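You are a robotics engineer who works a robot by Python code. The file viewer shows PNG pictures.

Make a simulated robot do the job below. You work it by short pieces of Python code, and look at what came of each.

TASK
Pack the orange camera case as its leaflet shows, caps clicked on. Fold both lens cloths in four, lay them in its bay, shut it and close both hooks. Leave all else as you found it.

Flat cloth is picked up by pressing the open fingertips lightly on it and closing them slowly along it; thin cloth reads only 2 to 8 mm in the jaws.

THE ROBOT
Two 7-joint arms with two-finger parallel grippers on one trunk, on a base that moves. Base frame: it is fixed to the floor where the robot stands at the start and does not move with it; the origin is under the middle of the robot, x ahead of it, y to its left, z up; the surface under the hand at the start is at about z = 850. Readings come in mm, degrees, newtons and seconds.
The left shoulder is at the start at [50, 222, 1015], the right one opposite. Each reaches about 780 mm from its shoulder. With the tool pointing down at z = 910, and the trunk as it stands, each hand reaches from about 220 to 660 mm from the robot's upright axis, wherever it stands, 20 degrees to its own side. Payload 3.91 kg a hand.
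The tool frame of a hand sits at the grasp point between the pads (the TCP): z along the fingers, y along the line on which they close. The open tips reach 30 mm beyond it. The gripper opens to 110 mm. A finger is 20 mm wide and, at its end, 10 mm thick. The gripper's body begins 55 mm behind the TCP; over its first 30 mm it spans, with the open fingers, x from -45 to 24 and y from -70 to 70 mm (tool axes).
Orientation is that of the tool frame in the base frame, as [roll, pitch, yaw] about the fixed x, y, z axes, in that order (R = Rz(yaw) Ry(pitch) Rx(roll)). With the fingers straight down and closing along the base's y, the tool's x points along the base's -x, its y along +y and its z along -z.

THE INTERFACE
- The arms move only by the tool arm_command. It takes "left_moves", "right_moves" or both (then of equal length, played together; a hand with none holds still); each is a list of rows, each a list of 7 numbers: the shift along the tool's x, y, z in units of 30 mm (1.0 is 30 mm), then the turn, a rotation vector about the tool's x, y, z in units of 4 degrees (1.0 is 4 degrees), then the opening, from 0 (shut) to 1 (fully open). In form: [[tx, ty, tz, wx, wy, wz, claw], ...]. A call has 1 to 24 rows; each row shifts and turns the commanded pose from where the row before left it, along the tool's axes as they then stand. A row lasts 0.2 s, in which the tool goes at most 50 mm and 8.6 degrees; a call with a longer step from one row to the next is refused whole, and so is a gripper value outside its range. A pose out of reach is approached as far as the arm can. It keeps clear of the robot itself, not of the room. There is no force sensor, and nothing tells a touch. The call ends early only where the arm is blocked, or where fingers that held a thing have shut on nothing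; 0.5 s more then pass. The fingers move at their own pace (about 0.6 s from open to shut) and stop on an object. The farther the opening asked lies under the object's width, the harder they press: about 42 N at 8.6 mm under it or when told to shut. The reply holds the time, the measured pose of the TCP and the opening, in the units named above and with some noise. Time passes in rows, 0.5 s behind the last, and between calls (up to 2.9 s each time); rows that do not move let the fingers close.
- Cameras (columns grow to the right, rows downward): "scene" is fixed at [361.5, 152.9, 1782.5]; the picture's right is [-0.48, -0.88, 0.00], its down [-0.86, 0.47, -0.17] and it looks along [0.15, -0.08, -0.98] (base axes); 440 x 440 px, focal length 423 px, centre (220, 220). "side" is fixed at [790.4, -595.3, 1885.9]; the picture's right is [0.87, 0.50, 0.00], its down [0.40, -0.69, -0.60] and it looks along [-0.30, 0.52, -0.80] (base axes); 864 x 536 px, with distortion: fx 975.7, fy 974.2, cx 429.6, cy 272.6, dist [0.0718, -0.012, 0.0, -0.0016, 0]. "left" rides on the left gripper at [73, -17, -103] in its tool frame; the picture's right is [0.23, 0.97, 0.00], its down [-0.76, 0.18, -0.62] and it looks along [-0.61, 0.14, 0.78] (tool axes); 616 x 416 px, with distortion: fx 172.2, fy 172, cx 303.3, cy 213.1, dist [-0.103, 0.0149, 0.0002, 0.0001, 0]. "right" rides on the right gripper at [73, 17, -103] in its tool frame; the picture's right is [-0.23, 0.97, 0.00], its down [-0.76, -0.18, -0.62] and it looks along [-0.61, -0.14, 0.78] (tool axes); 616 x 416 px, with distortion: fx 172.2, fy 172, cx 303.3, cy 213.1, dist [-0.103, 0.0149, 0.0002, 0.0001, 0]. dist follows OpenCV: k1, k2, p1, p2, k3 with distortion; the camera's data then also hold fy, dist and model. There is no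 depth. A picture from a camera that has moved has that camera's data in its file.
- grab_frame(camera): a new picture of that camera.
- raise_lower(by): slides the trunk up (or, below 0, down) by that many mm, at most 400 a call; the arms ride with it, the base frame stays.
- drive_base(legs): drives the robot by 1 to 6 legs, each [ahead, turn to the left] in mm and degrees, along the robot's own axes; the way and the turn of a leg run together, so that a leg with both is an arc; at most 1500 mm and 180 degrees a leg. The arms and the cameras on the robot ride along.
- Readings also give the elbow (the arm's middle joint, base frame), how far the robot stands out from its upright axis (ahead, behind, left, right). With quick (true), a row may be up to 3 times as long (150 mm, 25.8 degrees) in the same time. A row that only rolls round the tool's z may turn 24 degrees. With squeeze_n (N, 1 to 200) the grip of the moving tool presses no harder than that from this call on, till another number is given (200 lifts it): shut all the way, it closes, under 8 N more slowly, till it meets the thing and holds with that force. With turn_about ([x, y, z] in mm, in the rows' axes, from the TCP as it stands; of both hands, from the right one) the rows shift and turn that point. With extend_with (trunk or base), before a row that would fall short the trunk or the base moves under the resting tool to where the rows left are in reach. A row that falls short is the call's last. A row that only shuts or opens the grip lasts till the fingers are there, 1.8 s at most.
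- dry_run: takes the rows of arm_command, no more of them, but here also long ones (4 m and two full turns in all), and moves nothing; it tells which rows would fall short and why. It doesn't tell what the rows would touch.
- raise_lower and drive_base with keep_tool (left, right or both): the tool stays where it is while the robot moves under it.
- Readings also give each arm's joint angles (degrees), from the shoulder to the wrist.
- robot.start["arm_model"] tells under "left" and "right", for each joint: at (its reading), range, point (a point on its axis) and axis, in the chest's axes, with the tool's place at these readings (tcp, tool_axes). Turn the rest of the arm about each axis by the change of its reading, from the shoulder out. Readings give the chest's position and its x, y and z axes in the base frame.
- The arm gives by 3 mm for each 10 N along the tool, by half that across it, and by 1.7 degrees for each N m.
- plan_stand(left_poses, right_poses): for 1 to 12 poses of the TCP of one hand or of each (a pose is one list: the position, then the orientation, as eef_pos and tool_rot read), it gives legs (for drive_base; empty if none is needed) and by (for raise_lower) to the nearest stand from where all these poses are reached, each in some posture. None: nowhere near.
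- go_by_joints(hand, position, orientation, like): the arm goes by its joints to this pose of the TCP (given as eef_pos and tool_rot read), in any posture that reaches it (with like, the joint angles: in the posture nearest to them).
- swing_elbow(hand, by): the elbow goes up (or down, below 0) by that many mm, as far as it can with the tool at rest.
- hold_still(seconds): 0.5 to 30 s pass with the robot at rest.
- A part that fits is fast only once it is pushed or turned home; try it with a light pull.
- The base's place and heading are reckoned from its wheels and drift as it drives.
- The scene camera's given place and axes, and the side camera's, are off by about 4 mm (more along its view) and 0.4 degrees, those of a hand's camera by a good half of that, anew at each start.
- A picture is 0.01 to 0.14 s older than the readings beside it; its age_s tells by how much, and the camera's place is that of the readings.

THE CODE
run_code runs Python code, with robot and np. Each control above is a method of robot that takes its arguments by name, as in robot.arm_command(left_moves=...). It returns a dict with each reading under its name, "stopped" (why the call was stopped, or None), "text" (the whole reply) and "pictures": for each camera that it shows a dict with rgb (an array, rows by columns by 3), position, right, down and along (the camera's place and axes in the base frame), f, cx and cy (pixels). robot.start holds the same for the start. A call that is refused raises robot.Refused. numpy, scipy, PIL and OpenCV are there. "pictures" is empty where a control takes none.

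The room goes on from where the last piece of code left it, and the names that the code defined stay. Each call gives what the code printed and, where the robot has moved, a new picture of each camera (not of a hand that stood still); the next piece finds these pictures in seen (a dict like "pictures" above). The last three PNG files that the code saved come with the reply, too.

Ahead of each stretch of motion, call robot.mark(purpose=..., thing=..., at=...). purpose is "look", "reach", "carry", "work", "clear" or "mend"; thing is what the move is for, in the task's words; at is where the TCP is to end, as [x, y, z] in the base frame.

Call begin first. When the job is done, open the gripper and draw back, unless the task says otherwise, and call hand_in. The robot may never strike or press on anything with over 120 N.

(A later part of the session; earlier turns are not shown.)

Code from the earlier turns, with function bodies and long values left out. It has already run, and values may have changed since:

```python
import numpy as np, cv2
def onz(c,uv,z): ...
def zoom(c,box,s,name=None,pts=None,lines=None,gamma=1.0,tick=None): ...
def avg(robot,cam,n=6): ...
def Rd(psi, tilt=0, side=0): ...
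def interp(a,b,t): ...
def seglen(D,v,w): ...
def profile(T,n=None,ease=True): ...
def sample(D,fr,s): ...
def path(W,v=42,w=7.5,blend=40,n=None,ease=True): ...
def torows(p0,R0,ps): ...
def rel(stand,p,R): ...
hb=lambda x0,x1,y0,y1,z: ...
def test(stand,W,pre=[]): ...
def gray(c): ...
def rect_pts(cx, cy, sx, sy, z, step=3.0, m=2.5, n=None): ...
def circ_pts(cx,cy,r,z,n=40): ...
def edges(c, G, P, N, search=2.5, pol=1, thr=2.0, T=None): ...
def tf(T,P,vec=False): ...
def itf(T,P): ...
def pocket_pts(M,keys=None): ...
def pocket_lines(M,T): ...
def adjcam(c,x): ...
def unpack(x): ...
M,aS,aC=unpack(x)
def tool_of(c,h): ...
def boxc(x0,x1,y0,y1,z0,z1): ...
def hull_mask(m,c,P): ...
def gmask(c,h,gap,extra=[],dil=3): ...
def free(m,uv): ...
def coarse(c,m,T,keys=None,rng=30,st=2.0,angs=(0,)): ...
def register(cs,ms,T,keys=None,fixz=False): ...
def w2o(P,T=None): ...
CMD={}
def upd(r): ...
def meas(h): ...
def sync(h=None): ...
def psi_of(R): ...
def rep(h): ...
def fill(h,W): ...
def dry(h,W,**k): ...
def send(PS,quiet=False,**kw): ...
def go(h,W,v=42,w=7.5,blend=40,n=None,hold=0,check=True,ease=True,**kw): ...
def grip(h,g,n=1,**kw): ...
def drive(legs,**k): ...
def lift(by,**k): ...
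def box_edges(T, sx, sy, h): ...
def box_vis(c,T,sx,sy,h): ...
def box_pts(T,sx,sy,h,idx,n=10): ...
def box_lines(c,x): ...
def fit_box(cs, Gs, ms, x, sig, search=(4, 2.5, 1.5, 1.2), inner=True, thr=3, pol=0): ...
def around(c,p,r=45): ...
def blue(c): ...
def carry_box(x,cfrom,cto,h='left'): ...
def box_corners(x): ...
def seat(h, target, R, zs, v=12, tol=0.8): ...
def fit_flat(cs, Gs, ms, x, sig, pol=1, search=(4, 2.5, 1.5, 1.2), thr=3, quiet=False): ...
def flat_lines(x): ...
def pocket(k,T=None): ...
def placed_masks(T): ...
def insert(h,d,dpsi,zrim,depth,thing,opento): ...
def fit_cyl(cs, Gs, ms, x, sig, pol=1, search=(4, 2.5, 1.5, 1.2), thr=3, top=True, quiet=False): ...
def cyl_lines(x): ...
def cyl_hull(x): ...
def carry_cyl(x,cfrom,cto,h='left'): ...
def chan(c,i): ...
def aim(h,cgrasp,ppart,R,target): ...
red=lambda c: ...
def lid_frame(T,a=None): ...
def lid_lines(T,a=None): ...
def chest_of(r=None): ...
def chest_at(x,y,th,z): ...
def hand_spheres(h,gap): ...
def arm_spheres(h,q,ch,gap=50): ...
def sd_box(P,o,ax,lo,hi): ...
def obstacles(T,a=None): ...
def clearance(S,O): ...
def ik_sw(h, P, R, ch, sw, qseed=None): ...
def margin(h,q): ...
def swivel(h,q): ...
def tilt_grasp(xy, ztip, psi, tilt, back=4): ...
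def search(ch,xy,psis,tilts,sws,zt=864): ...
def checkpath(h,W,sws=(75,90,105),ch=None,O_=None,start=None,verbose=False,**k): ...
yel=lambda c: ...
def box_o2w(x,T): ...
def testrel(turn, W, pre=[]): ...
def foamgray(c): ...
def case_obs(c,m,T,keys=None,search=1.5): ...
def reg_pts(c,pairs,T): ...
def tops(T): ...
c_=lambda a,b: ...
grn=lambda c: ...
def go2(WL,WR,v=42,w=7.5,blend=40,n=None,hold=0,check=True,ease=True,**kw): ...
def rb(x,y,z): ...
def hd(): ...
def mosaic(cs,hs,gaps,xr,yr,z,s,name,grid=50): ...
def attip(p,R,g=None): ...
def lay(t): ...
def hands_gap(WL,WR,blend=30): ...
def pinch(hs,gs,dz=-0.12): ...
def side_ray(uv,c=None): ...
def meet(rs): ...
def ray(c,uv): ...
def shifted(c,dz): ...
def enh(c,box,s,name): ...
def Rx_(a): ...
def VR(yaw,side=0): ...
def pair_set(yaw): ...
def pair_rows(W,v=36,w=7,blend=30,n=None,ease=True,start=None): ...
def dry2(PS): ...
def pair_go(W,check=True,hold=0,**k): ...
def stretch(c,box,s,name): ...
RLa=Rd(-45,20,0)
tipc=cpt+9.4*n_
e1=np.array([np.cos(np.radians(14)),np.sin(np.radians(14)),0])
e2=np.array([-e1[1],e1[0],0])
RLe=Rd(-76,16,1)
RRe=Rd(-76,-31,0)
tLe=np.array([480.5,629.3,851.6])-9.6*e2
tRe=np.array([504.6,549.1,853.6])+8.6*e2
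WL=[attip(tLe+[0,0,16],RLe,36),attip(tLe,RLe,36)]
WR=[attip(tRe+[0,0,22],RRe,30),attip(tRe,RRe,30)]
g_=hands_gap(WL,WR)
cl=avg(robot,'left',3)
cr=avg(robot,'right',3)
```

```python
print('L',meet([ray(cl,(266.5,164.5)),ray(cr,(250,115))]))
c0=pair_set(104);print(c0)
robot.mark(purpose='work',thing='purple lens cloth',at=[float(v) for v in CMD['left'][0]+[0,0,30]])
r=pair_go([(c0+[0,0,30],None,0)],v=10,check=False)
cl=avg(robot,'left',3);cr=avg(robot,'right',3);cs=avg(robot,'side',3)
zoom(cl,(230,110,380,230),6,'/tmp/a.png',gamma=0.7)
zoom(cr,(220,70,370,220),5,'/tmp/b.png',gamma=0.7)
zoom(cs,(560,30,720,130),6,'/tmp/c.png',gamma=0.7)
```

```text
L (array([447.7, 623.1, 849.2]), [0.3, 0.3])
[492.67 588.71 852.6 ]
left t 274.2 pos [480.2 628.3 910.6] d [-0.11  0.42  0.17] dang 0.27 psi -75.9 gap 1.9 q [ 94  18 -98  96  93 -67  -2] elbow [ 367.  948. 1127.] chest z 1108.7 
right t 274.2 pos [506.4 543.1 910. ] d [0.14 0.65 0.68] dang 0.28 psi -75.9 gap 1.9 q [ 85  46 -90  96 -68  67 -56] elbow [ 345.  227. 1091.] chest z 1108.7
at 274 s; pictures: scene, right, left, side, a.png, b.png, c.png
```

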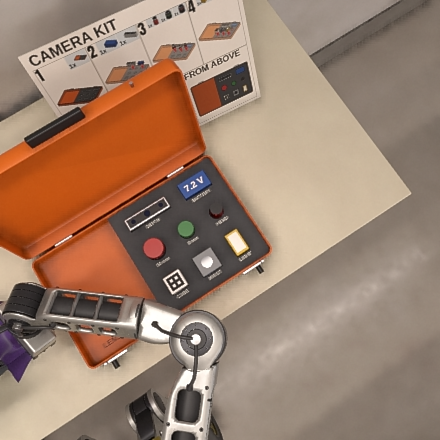

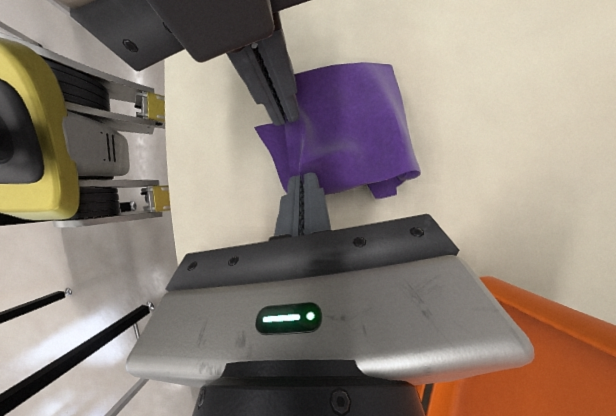

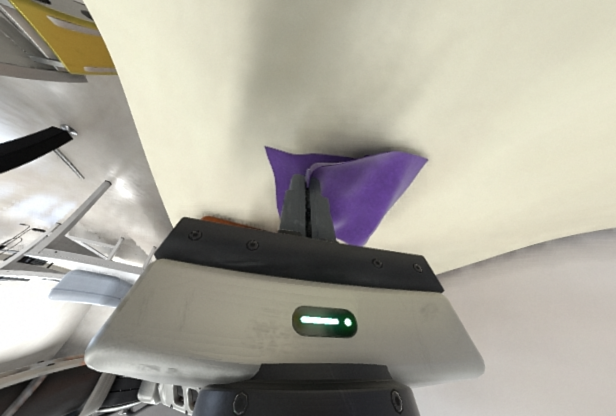

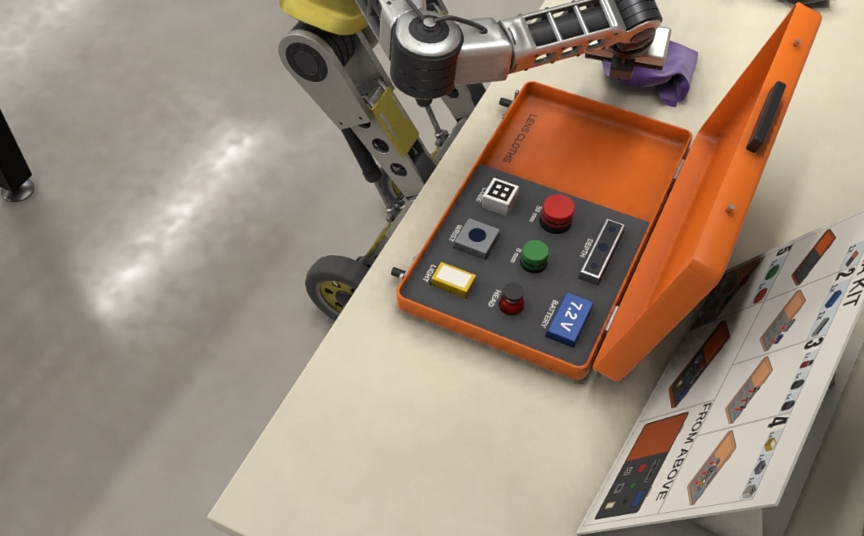

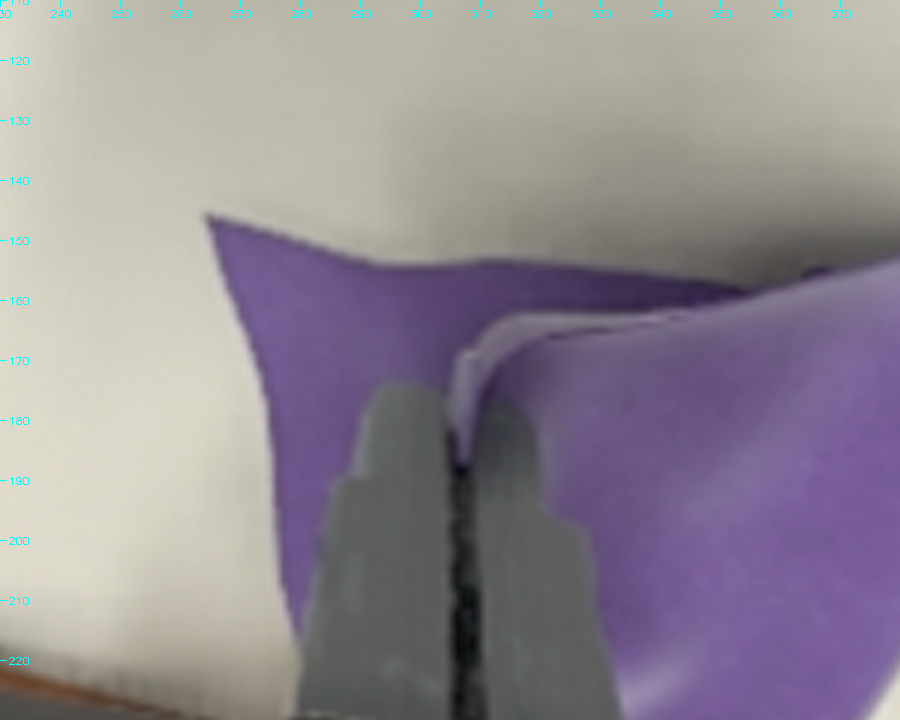

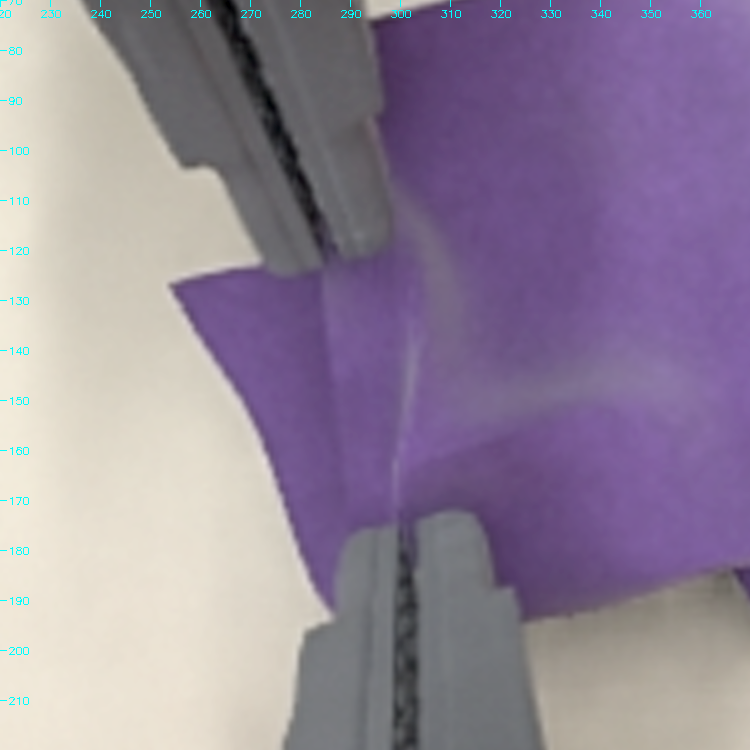

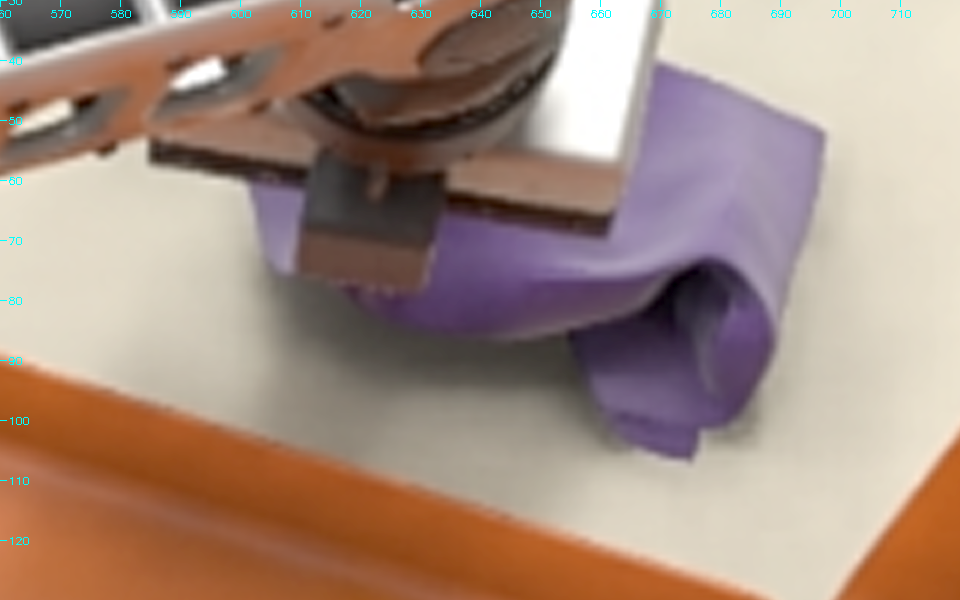

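```python
csa=adjcam(cs,aS)
print('L',meet([ray(cl,(264,145.3)),ray(cr,(253.7,127))]))
print('lower side edge',[onz(cl,u,850.5).round(1).tolist() for u in ((280,151),(295,154),(312,153),(335,155),(355,158))])
# lower end edge: intersect side-camera rays with the sheet of rays of the right camera
er=np.array([(254,127),(262,140),(270,152),(275,166),(281,183),(286,193)],float);el=np.array([(264,145),(268,158),(273,170),(275,185),(276,200),(279,213)],float)
def densify(e,n=60):
    t=np.linspace(0,len(e)-1,n);return np.c_[np.interp(t,range(len(e)),e[:,0]),np.interp(t,range(len(e)),e[:,1])]
for u in ((601.3,61),(602.5,66),(604,71),(605.5,75)):
    for nm,c_k,e in (('r',cr,er),('l',cl,el)):
        best=min((meet([side_ray(u),ray(c_k,v)]) for v in densify(e)),key=lambda m:m[1][0]);print(u,nm,best)
print({h:(CMD[h][0]+30*CMD[h][1][:,2]).round(1) for h in CMD})
```

```text
L (array([440.3, 620.7, 849.6]), [0.3, 0.3])
lower side edge [[455.3, 622.3, 850.5], [469.0, 626.0, 850.5], [482.5, 634.7, 850.5], [502.3, 643.3, 850.5], [520.6, 650.0, 850.5]]
(601.3, 61) r (array([458.1, 596.6, 849. ]), [0.1, 0.1])
(601.3, 61) l (array([459.3, 593.1, 851.9]), [0.0, 0.0])
(602.5, 66) r (array([465.6, 582.6, 852.4]), [0.0, 0.0])
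(602.5, 66) l (array([466.5, 579.2, 855.3]), [0.1, 0.1])
(604, 71) r (array([474.4, 564.9, 859.4]), [0.0, 0.0])
(604, 71) l (array([475. , 562.5, 861.5]), [0.1, 0.1])
(605.5, 75) r (array([481. , 553.7, 862.8]), [0.1, 0.1])
(605.5, 75) l (array([481.3, 552.3, 863.9]), [0.1, 0.1])
{'left': array([482.8, 620. , 881.6]), 'right': array([502.5, 557.4, 883.6])}
at 274 s; pictures: none, as the robot has not moved
```

```python
def tipof(h): return CMD[h][0]+30*CMD[h][1][:,2]
def nearpad(p,R,g): # pose whose near (-y) finger has its pad's tip edge centred at p
    return attip(np.array(p,float)+R[:,1]*g/2,R,g)
RS1=Rd(-72,18,20);RS2=Rd(-70,10,35);print(RS2.round(2))
W1=[attip([476,603,868],Rd(-73,18,12),0),attip([474,602,860],RS1,0)]
stay=lambda h,d=(0,0,.01):[(CMD[h][0]+np.array(d,float),CMD[h][1],CMD[h][2])]
print(hands_gap(W1,stay('right')))
W2=[attip([472,602,866],RS1,24),attip([464,598,884],Rd(-71,14,28),50),nearpad([443,572,878],RS2,64)]
sv=CMD['left'];CMD['left']=W1[-1];print(hands_gap(W2,stay('right',(0,0,24))));CMD['left']=sv
print(dry('left',W1+W2))
```

```text
[[-0.34  0.74  0.59]
 [ 0.93  0.37  0.06]
 [-0.17  0.56 -0.81]]
[43. 44. 44. 44. 45. 46. 46. 46. 45. 44. 44. 43. 42. 42. 41. 41. 41. 40. 40. 40. 40. 40. 40. 41. 41. 41. 41. 41. 41. 41.]
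[41. 41. 41. 40. 40. 40. 40. 40. 40. 40. 39. 39. 39. 39. 38. 38. 37. 37. 36. 36. 35. 34. 33. 32. 31. 30. 29. 28. 27. 26.]
dry: every row is in reach
True
at 274 s; pictures: scene, side
```

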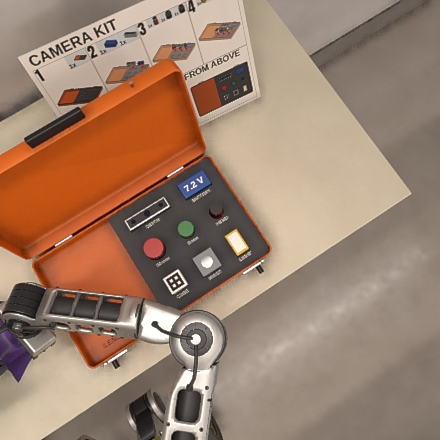

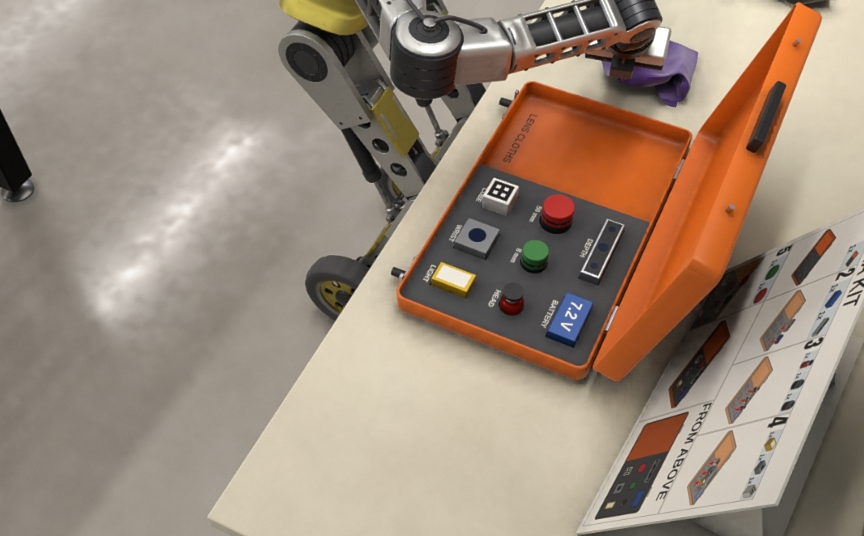

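```python
robot.mark(purpose='mend',thing='purple lens cloth',at=[float(v) for v in W1[-1][0]])
r=go('left',W1,v=12,w=6,blend=8,check=False)
r=go('left',W2[:1],n=2,hold=1,check=False,ease=False)
r=go2(W2[1:],stay('right',(0,0,22)),v=14,w=6,blend=10,check=False)
def look3(bl=(220,100,400,240),br=(200,70,380,230),bs=(560,30,720,130)):
    global cl,cr,cs,csa
    cl=avg(robot,'left',4);cr=avg(robot,'right',4);cs=avg(robot,'side',4);csa=adjcam(cs,aS)
    zoom(cl,bl,max(1,1000//(bl[2]-bl[0])),'/tmp/a.png',gamma=0.7);zoom(cr,br,max(1,1000//(br[2]-br[0])),'/tmp/b.png',gamma=0.7);zoom(cs,bs,max(1,1000//(bs[2]-bs[0])),'/tmp/c.png',gamma=0.7)
look3()
```

```text
left t 275.7 pos [461.  607.9 887.7] d [-0.55  0.79  0.89] dang 0.41 psi -65.5 gap 1.9 q [  98   12 -107  109   65  -66   33] elbow [ 373.  918. 1141.] chest z 1106.5 
left t 276.3 pos [459.4 608.4 893.4] d [-0.15  1.29  0.59] dang 0.19 psi -65.6 gap 23.8 q [  98   12 -106  110   65  -66   33] elbow [ 373.  918. 1144.] chest z 1106.4 
left t 277.8 pos [448.8 583.3 920.5] d [-0.11  1.21  0.22] dang 0.26 psi -62.8 gap 63.7 q [ 104   -3 -107  106   65  -84   44] elbow [ 374.  840. 1173.] chest z 1106.4 
right t 277.8 pos [506.4 542.2 932.7] d [ 0.14 -0.25  1.38] dang 0.22 psi -75.9 gap 1.9 q [ 88  47 -90  97 -66  70 -55] elbow [ 345.  225. 1101.] chest z 1106.4
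at 278 s; pictures: scene, right, left, side, a.png, b.png, c.png
```

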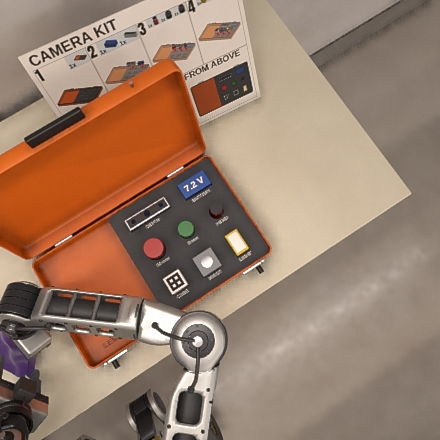

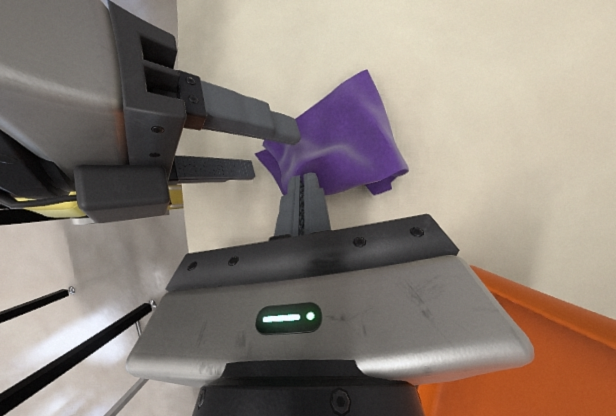

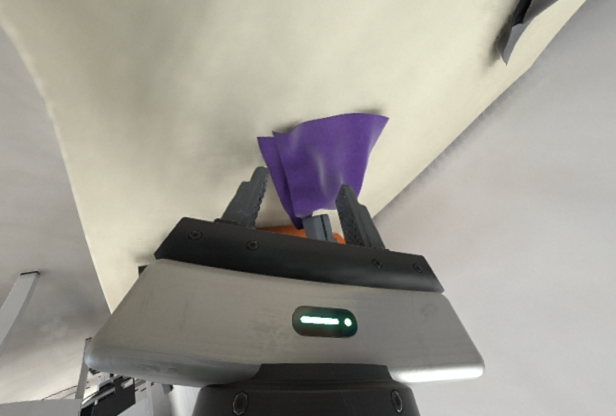

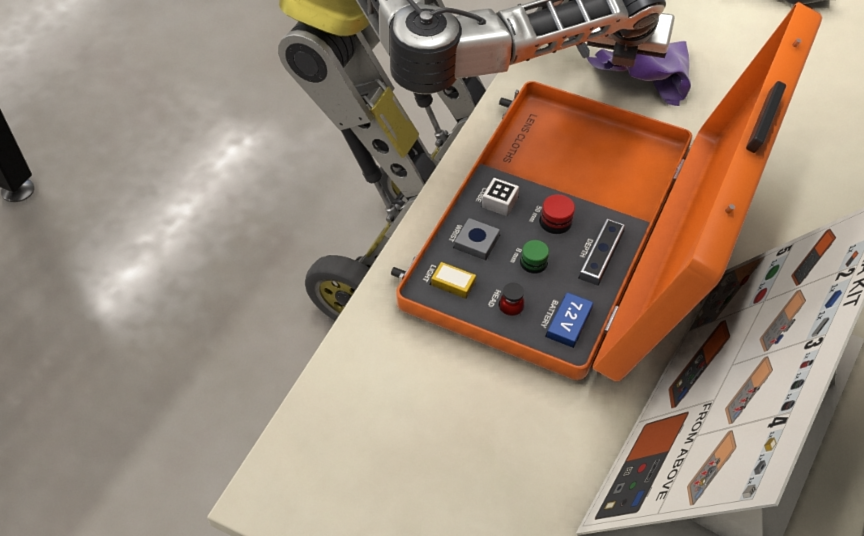

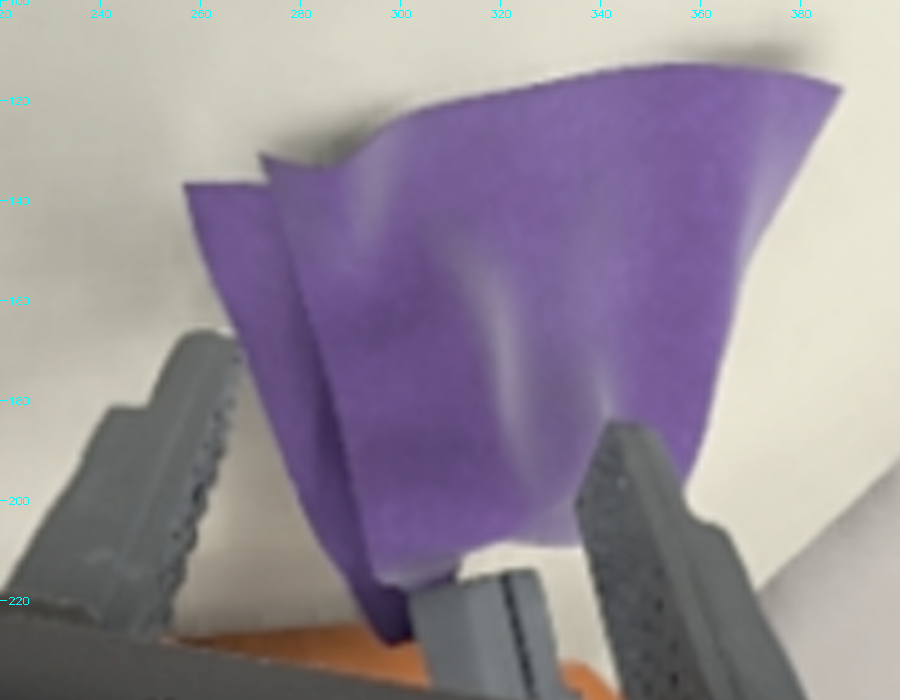

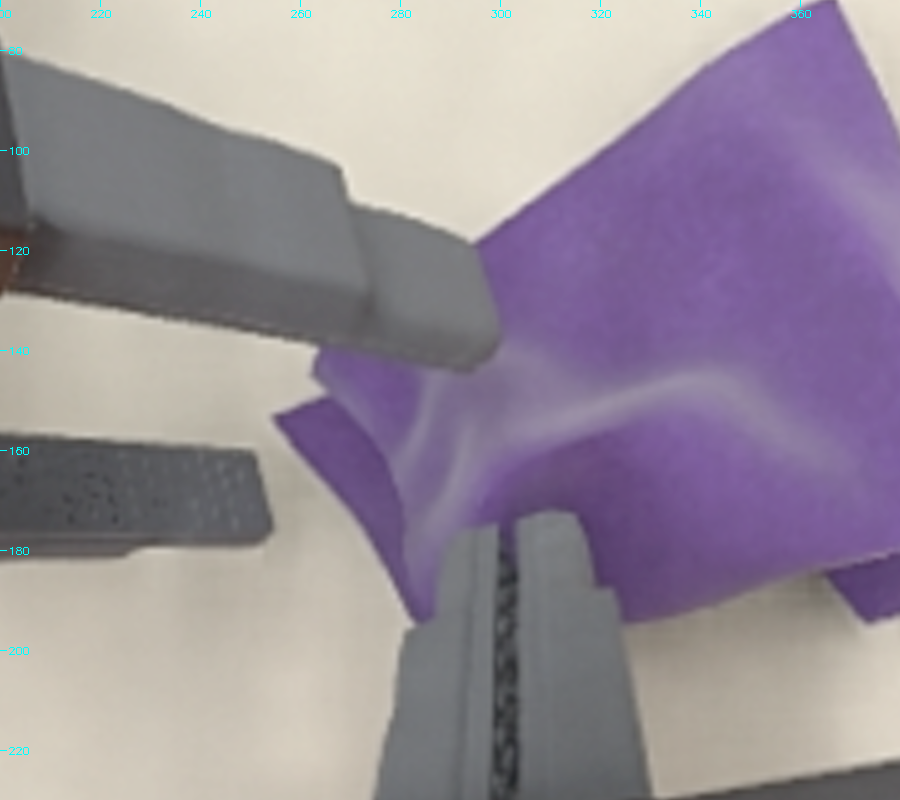

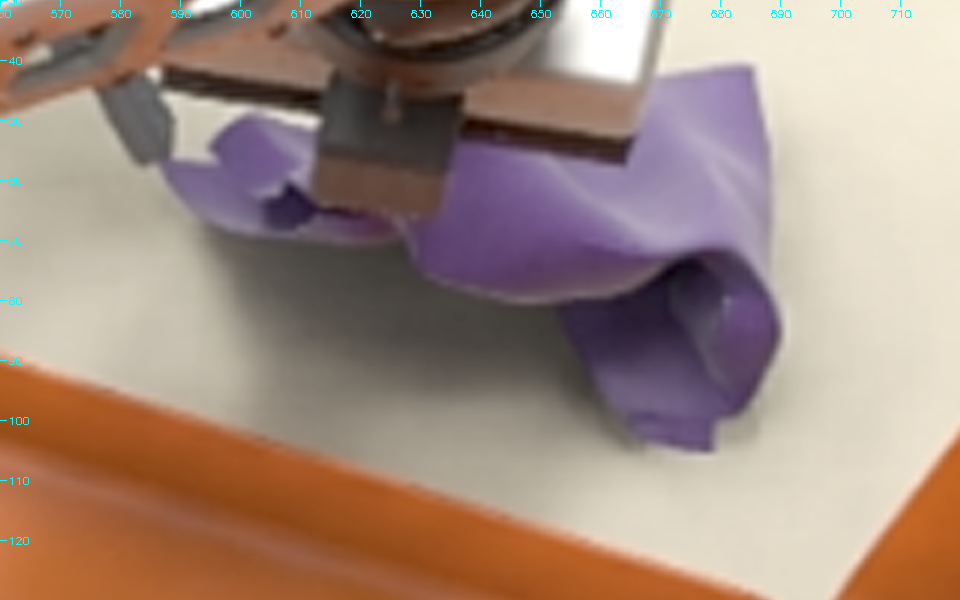

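```python
print('L',meet([ray(cl,(256.5,136.5)),ray(cr,(254.5,153)),side_ray((587,57))]))
print('T',meet([ray(cl,(272,130)),ray(cr,(262,144.5)),side_ray((595,54))]))
el=densify(np.array([(256.5,136.5),(260,150),(268,168),(276,188),(283,207),(290,218),(296,228)],float),200)
for u in ((589,61),(592,65.5),(596,68.5),(602,70),(610,70.3),(618,70.3),(624,69)):
    print(u,min((meet([side_ray(u),ray(cl,v)]) for v in el),key=lambda m:m[1][0]))
er=densify(np.array([(254.5,153),(262,162),(270,172),(277,183),(283,194)],float),100)
for u in ((260,150),(268,168),(276,188),(283,207),(290,218)):
    print('lr',u,min((meet([ray(cl,u),ray(cr,v)]) for v in er),key=lambda m:m[1][0]))
print('lower side edge',[onz(cl,u,850.5).round(1).tolist() for u in ((265,136.5),(274,137))])
print('top side',[onz(cl,u,855).round(1).tolist() for u in ((300,123),(330,116),(355,113))])
```

```text
L (array([433.5, 595. , 848.9]), [0.9, 1.0, 1.0])
T (array([442.9, 605.7, 850.1]), [0.7, 0.4, 0.5])
(589, 61) (array([442.1, 583.8, 851.9]), [0.0, 0.0])
(592, 65.5) (array([450.2, 577.3, 851.1]), [0.0, 0.0])
(596, 68.5) (array([460.2, 568. , 856.1]), [0.0, 0.0])
(602, 70) (array([474.5, 552.1, 871.3]), [0.0, 0.0])
(610, 70.3) (array([491.2, 536.5, 889.6]), [0.0, 0.0])
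(618, 70.3) (array([503.6, 529.1, 899.2]), [1.9, 1.9])
(624, 69) (array([508.4, 530.2, 900.2]), [6.1, 6.1])
lr (260, 150) (array([444.5, 582.7, 846.5]), [0.0, 0.0])
lr (268, 168) (array([456.3, 571.6, 855.4]), [0.1, 0.1])
lr (276, 188) (array([469. , 558.1, 867.5]), [0.1, 0.1])
lr (283, 207) (array([478.5, 547.1, 882.7]), [1.1, 1.1])
lr (290, 218) (array([481.2, 546.6, 896.9]), [2.4, 2.4])
lower side edge [[439.3, 597.6, 850.5], [447.6, 600.5, 850.5]]
top side [[460.0, 622.8, 855.0], [486.0, 643.1, 855.0], [513.8, 661.5, 855.0]]
at 278 s; pictures: none, as the robot has not moved
```

```python
def hs_world(h,p,R,g):
    H=np.vstack([hand_spheres(h,g),[0,0,-190,55]]);return np.c_[H[:,:3]@R.T+p,H[:,3]]
def gap_of(a,b):
    A=hs_world('left',*a);B=hs_world('right',*b);D=np.linalg.norm(A[:,None,:3]-B[None,:,:3],axis=2)-A[:,3][:,None]-B[:,3][None];i,j=np.unravel_index(D.argmin(),D.shape);return round(D.min()),int(i),int(j)
def lowtip(R): # how far the near finger's lowest corner lies under the centre of its pad's tip edge
    return max(-(R@np.array([sx*10,-sy*10,0]))[2] for sx in(-1,1) for sy in(0,1))
nE=np.array([.73,.68,0]);tE=np.array([-.68,.73,0]);E0=np.array([469,558,0.])
for psi in (-70,-60,-50):
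  for tilt in (10,20):
    for side in (30,40):
      for g in (56,):
        R=Rd(psi,tilt,side);z=849.7+lowtip(R)+0.3
        P=[E0-12*nE,E0+10*nE,E0+26*nE+16*tE]
        print(psi,tilt,side,g,round(z,1),[gap_of(nearpad(p+[0,0,z],R,g),CMD['right']) for p in P],(P[1]+[0,0,z]+R[:,1]*g).round(),'closed',gap_of(nearpad(P[2]+[0,0,z],R,2),CMD['right']))
```

```text
-70 10 30 56 856.7 [(-2, 52, 41), (10, 21, 2), (23, 20, 35)] [520. 586. 884.] closed (32, 50, 41)
-70 10 40 56 858.1 [(0, 54, 41), (9, 52, 57), (31, 21, 2)] [514. 585. 894.] closed (34, 52, 41)
-70 20 30 56 858.1 [(7, 52, 41), (20, 52, 57), (38, 20, 37)] [519. 590. 884.] closed (36, 52, 41)
-70 20 40 56 859.5 [(9, 54, 41), (19, 52, 57), (41, 52, 57)] [512. 591. 893.] closed (38, 52, 41)
-60 10 30 56 856.7 [(1, 21, 2), (5, 21, 2), (19, 20, 35)] [516. 593. 884.] closed (25, 21, 2)
-60 10 40 56 858.1 [(6, 54, 41), (7, 21, 2), (22, 21, 2)] [510. 592. 894.] closed (31, 21, 2)
-60 20 30 56 858.1 [(14, 52, 41), (23, 21, 2), (35, 20, 37)] [514. 597. 884.] closed (36, 52, 41)
-60 20 40 56 859.5 [(15, 54, 41), (22, 21, 2), (39, 20, 37)] [507. 597. 893.] closed (36, 52, 41)
-50 10 30 56 856.7 [(-5, 21, 2), (1, 21, 2), (14, 20, 35)] [510. 600. 884.] closed (17, 21, 2)
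-50 10 40 56 858.1 [(5, 21, 2), (0, 21, 2), (14, 21, 2)] [505. 597. 894.] closed (22, 21, 2)
-50 20 30 56 858.1 [(13, 21, 2), (17, 21, 2), (31, 20, 35)] [507. 603. 884.] closed (31, 21, 2)
-50 20 40 56 859.5 [(18, 21, 2), (14, 21, 2), (30, 21, 2)] [501. 602. 893.] closed (32, 21, 2)
at 278 s; pictures: none, as the robot has not moved
```

```python
RS=Rd(-60,18,38);zS=849.7+lowtip(RS)+0.2;print(zS)
W=[nearpad(E0-20*nE+4*tE+[0,0,zS+6],RS,64),nearpad(E0-12*nE+[0,0,zS],RS,64),nearpad(E0+13*nE+2*tE+[0,0,zS],RS,64)]
g_=hands_gap(W,stay('right'),blend=6);print(g_);assert g_.min()>8
robot.mark(purpose='reach',thing='purple lens cloth',at=[float(v) for v in W[-1][0]])
r=go('left',W,v=11,w=5,blend=6)
look3()
```

```text
858.8454585231531
[26. 25. 25. 24. 24. 23. 23. 22. 22. 21. 20. 20. 19. 19. 18. 17. 17. 16. 16. 15. 15. 15. 16. 17. 17. 18. 18. 18. 19. 20.]
left t 279.9 pos [476.7 584.  900.3] d [0.42 0.73 0.23] dang 0.19 psi -46.3 gap 63.7 q [ 100   -5 -110  102   57  -84   56] elbow [ 377.  832. 1152.] chest z 1106.4
at 280 s; pictures: scene, left, side, a.png, b.png, c.png
```

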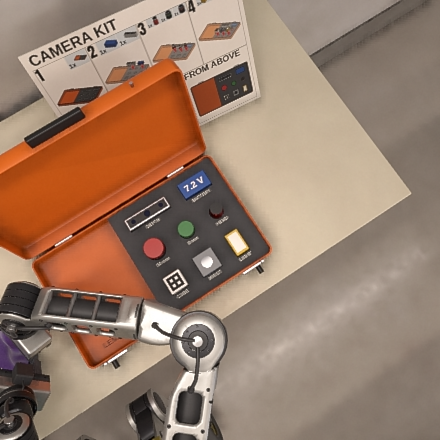

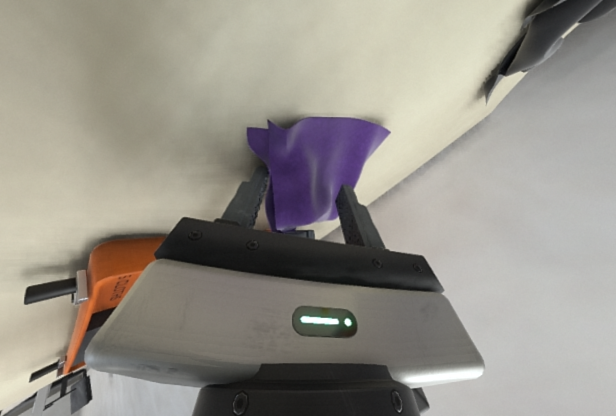

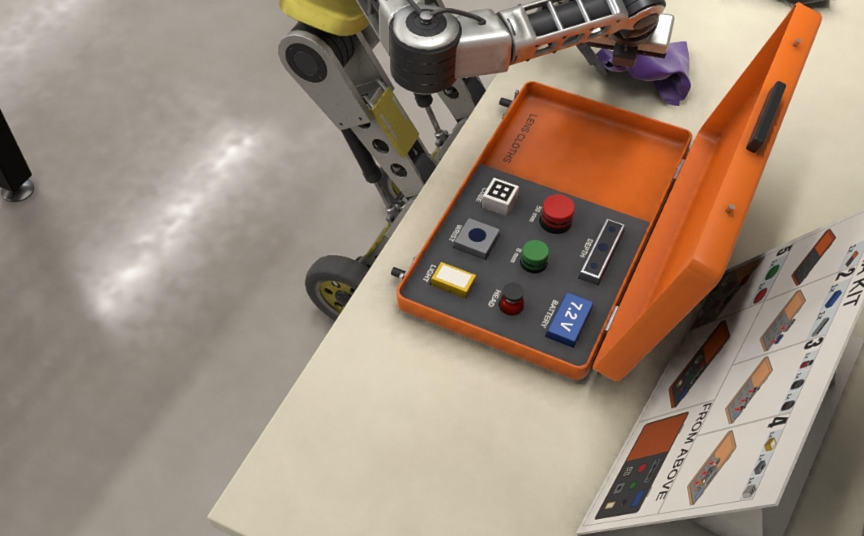

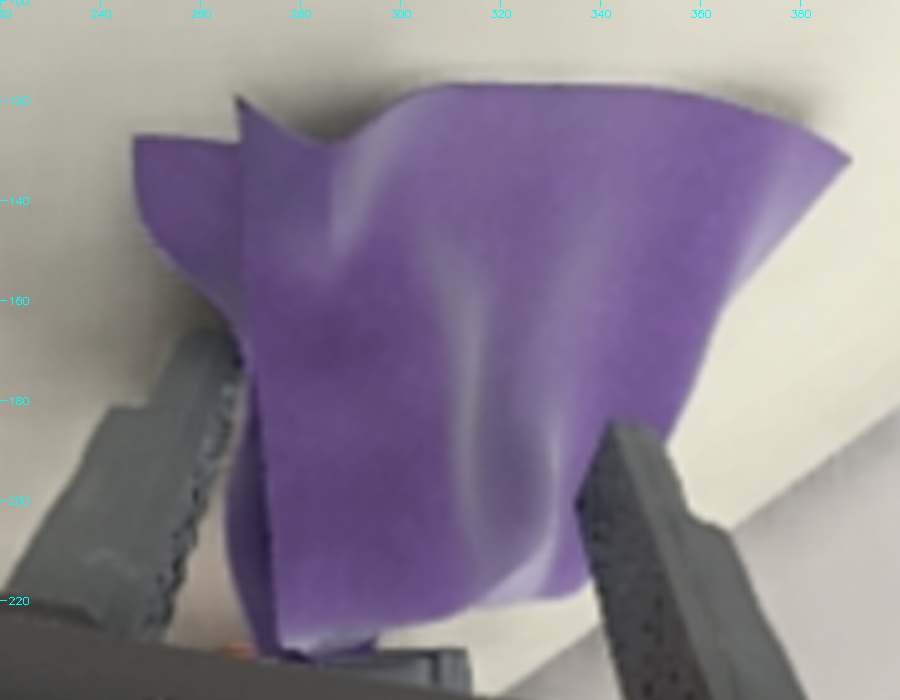

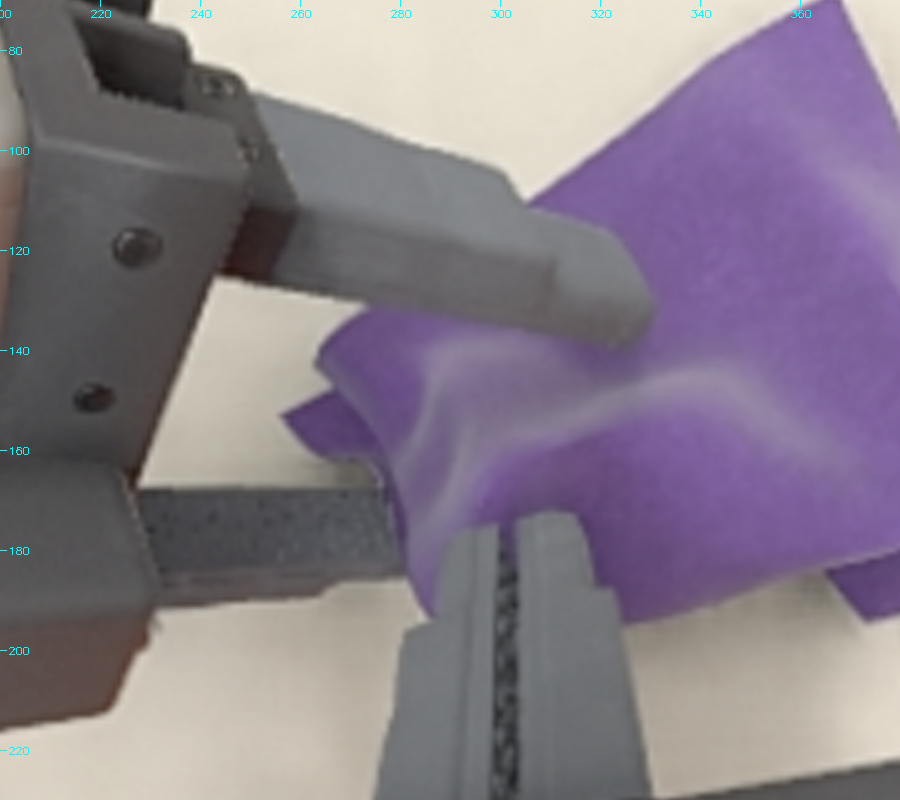

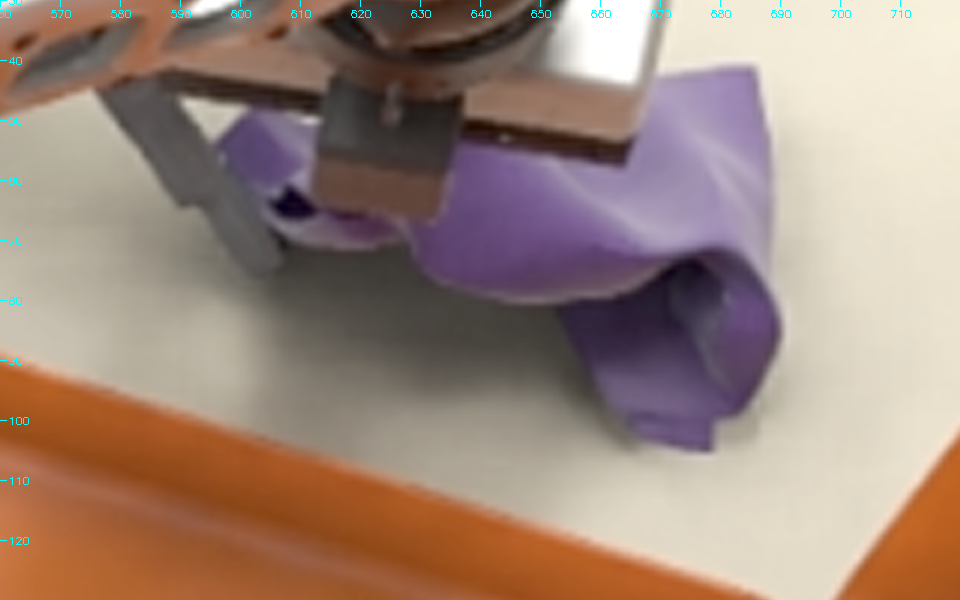

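```python
RS=Rd(-62,24,44);zS=849.7+lowtip(RS)+0.2;print(zS)
W=[nearpad(E0+0*nE+2*tE+[0,0,zS],RS,64)]
WR=stay('right',(0,0,19))
g_=hands_gap(W,WR,blend=6);print(g_);assert g_.min()>8
S_=hs_world('left',*W[0]);print('lowest body',(S_[:26,2]-S_[:26,3]).min())
robot.mark(purpose='reach',thing='purple lens cloth',at=[float(v) for v in W[-1][0]])
r=go2(W,WR,v=9,w=4,blend=6)
look3()
```

```text
860.3133864202204
[20. 21. 21. 22. 23. 23. 24. 25. 25. 26. 27. 28. 28. 28. 28. 28. 28. 28. 28. 28. 27. 27. 27. 27. 27. 27. 27. 27. 27. 27.]
lowest body 889.6794339379919
left t 281.1 pos [460.6 576.7 900.6] d [-0.6   0.48  0.26] dang 0.22 psi -40.5 gap 63.7 q [ 101   -8 -113  106   50  -88   67] elbow [ 375.  817. 1153.] chest z 1105.3 
right t 281.1 pos [506.5 542.6 951.1] d [0.24 0.15 0.78] dang 0.22 psi -75.9 gap 1.9 q [ 90  47 -89  97 -65  72 -54] elbow [ 345.  226. 1107.] chest z 1105.3
at 281 s; pictures: scene, right, left, side, a.png, b.png, c.png
```

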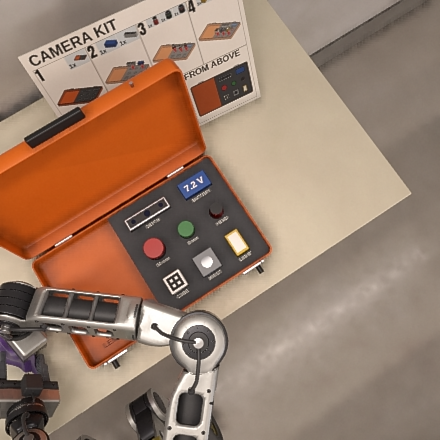

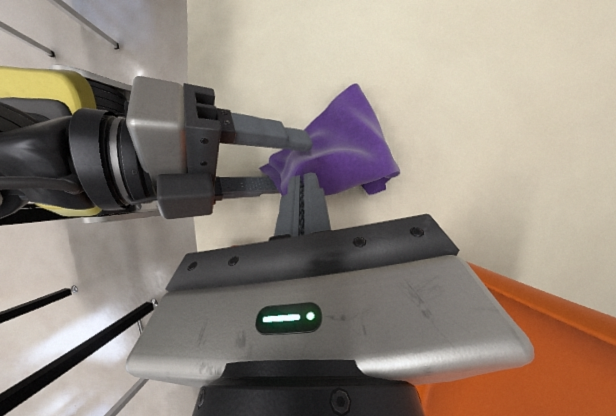

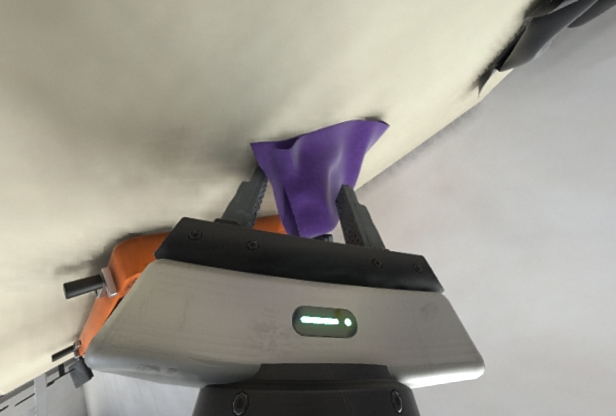

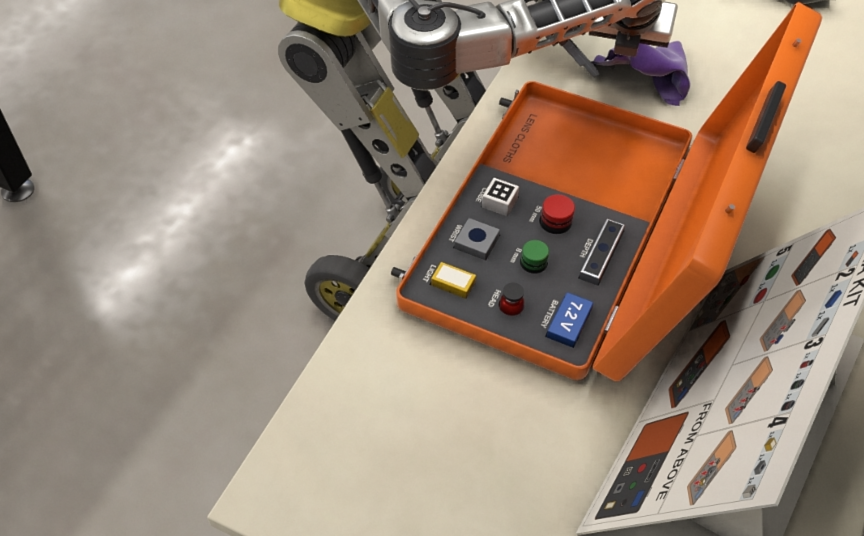

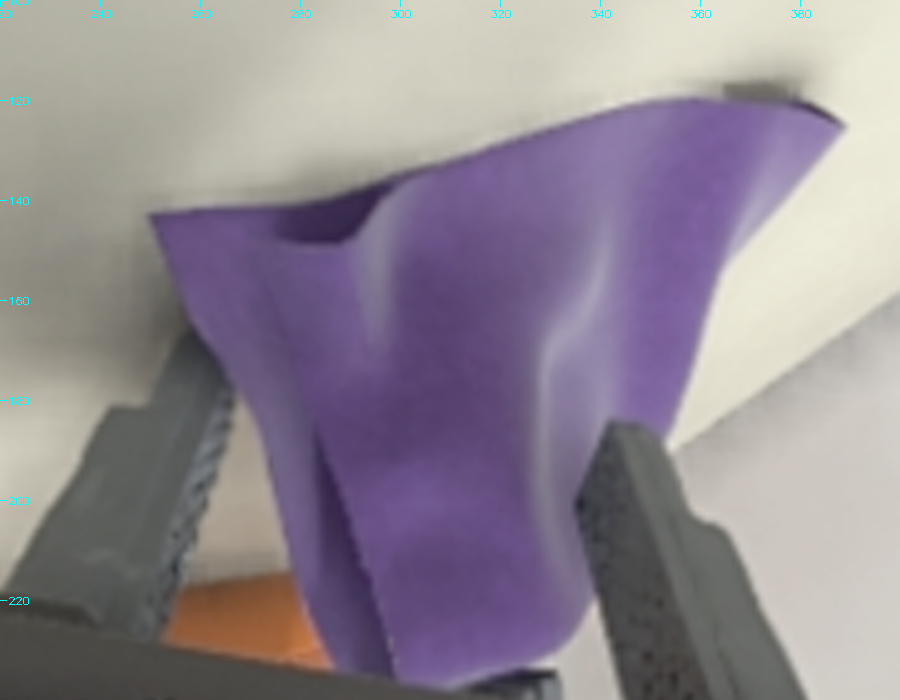

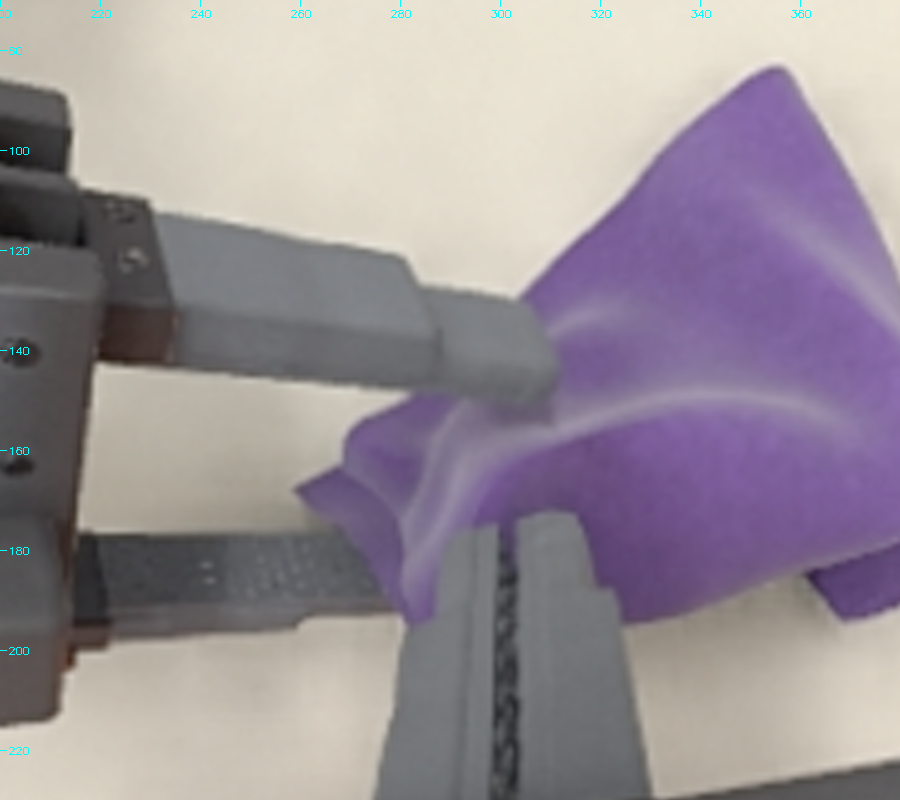

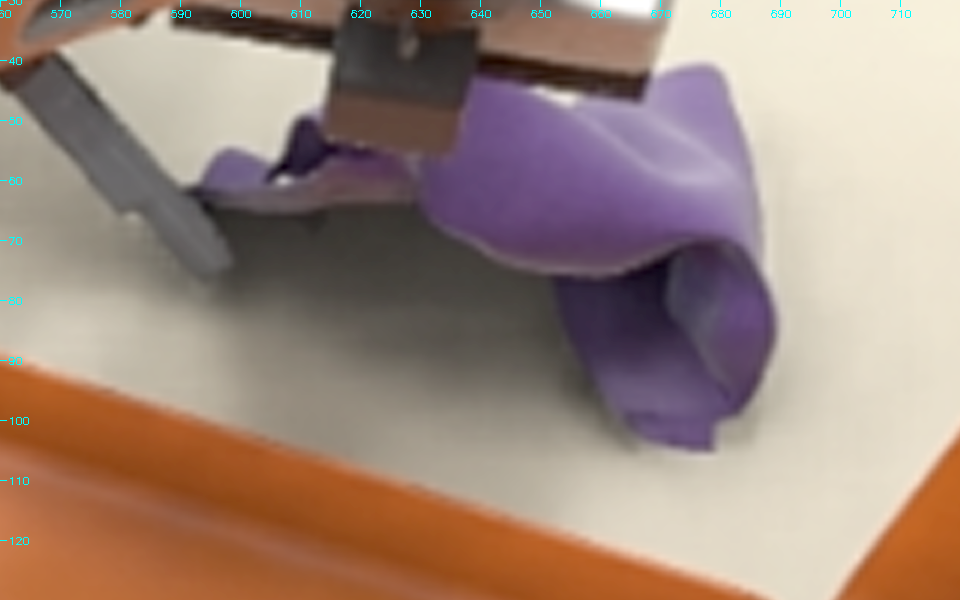

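```python
pm,Rm,gm=meas('left')
def intool(P): return ((np.array(P,float)-pm)@Rm).round(1)
for nm,m in (('L',meet([ray(cl,(249.5,142.5)),ray(cr,(258.5,168))])),('T',meet([ray(cl,(271,148)),ray(cr,(268.5,163))]))): print(nm,m,intool(m[0]))
el=densify(np.array([(249.5,142.5),(254,155),(258.5,165),(266,176),(272,188),(277,207),(281,222),(286,233)],float),200)
for u in ((594,63.5),(598,64.7),(604,65.3),(610,65),(618,64.3),(626,63.7)):
    m=min((meet([side_ray(u),ray(cl,v)]) for v in el),key=lambda m:m[1][0]);print(u,m,intool(m[0]))
et=densify(np.array([(268.5,163),(274,167),(279,172),(280.5,180),(281,188),(283,194)],float),100)
for u in ((275,162),(280,177),(286,191),(293,212),(297,228)):
    m=min((meet([ray(cl,u),ray(cr,v)]) for v in et),key=lambda m:m[1][0]);print('top',u,m,intool(m[0]))
print(Rm.round(2), 'right tip in tool',intool(tipof('right')))
print([onz(cl,u,851).round(1).tolist() for u in ((275,141),(300,135),(330,125),(355,119))])
```

```text
L (array([432.1, 579.4, 850.7]), [0.3, 0.3]) [ 34.8 -44.3  11.5]
T (array([447.2, 585.3, 854.9]), [0.8, 0.8]) [ 31.4 -30.6  20.5]
(594, 63.5) (array([456.4, 565.1, 866.8]), [0.0, 0.0]) [  6.3 -30.4  18.3]
(598, 64.7) (array([464.5, 560.3, 871.4]), [0.0, 0.0]) [ -2.9 -26.2  21. ]
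(604, 65.3) (array([477.5, 547.5, 885.3]), [0.0, 0.0]) [-24.5 -18.4  20.9]
(610, 65) (array([489.5, 536.9, 898.8]), [0.1, 0.1]) [-43.7 -10.   20.3]
(618, 64.3) (array([500.4, 532.7, 905. ]), [3.1, 3.1]) [-54.3  -3.1  24.2]
(626, 63.7) (array([509.6, 531.6, 906.7]), [7.6, 7.6]) [-59.8   2.   29.9]
top (275, 162) (array([460.6, 576.4, 857.2]), [0.0, 0.0]) [ 17.5 -27.7  28.5]
top (280, 177) (array([465.9, 571.2, 867.4]), [0.0, 0.0]) [  6.9 -21.6  25.4]
top (286, 191) (array([469.3, 567.9, 878.8]), [0.1, 0.1]) [ -1.9 -14.6  20.3]
top (293, 212) (array([474.8, 560.9, 895.4]), [0.1, 0.1]) [-16.7  -5.5  13.1]
top (297, 228) (array([478.8, 554.1, 908.2]), [0.0, 0.0]) [-29.1   0.7   7.2]
[[-0.43  0.5   0.75]
 [ 0.81  0.59  0.06]
 [-0.41  0.63 -0.66]] right tip in tool [-43.3  24.9  14.5]
[[449.8, 589.0, 851.0], [466.6, 604.0, 851.0], [486.5, 627.1, 851.0], [509.3, 649.4, 851.0]]
at 281 s; pictures: none, as the robot has not moved
```

```python
p1=E0+9*nE+5*tE+[0,0,zS];p2=E0+17*nE+7*tE+[0,0,zS+0.5];p3=E0+19*nE+7*tE+[0,0,zS+3]
W=[nearpad(p1,RS,64),nearpad(p2,RS,40),nearpad(p3,RS,14),nearpad(p3+[0,0,2],RS,0)]
g_=hands_gap(W,stay('right'),blend=4);print(g_);assert g_.min()>8
S_=hs_world('left',*W[-1]);print('lowest body',(S_[:26,2]-S_[:26,3]).min())
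robot.mark(purpose='work',thing='purple lens cloth',at=[float(v) for v in W[-1][0]])
r=go('left',W,v=7,w=4,blend=4,hold=1)
look3()
```

```text
[27. 28. 29. 30. 30. 31. 32. 33. 33. 33. 33. 33. 33. 33. 33. 33. 34. 34. 34. 34. 35. 35. 36. 37. 37. 38. 39. 40. 41. 42.]
lowest body 874.3721699717127
left t 283.1 pos [455.7 574.9 885.6] d [0.11 0.9  0.57] dang 0.23 psi -40.4 gap 9.5 q [  99   -9 -115  106   48  -88   68] elbow [ 376.  811. 1142.] chest z 1105.3
at 284 s; pictures: scene, left, side, a.png, b.png, c.png
```

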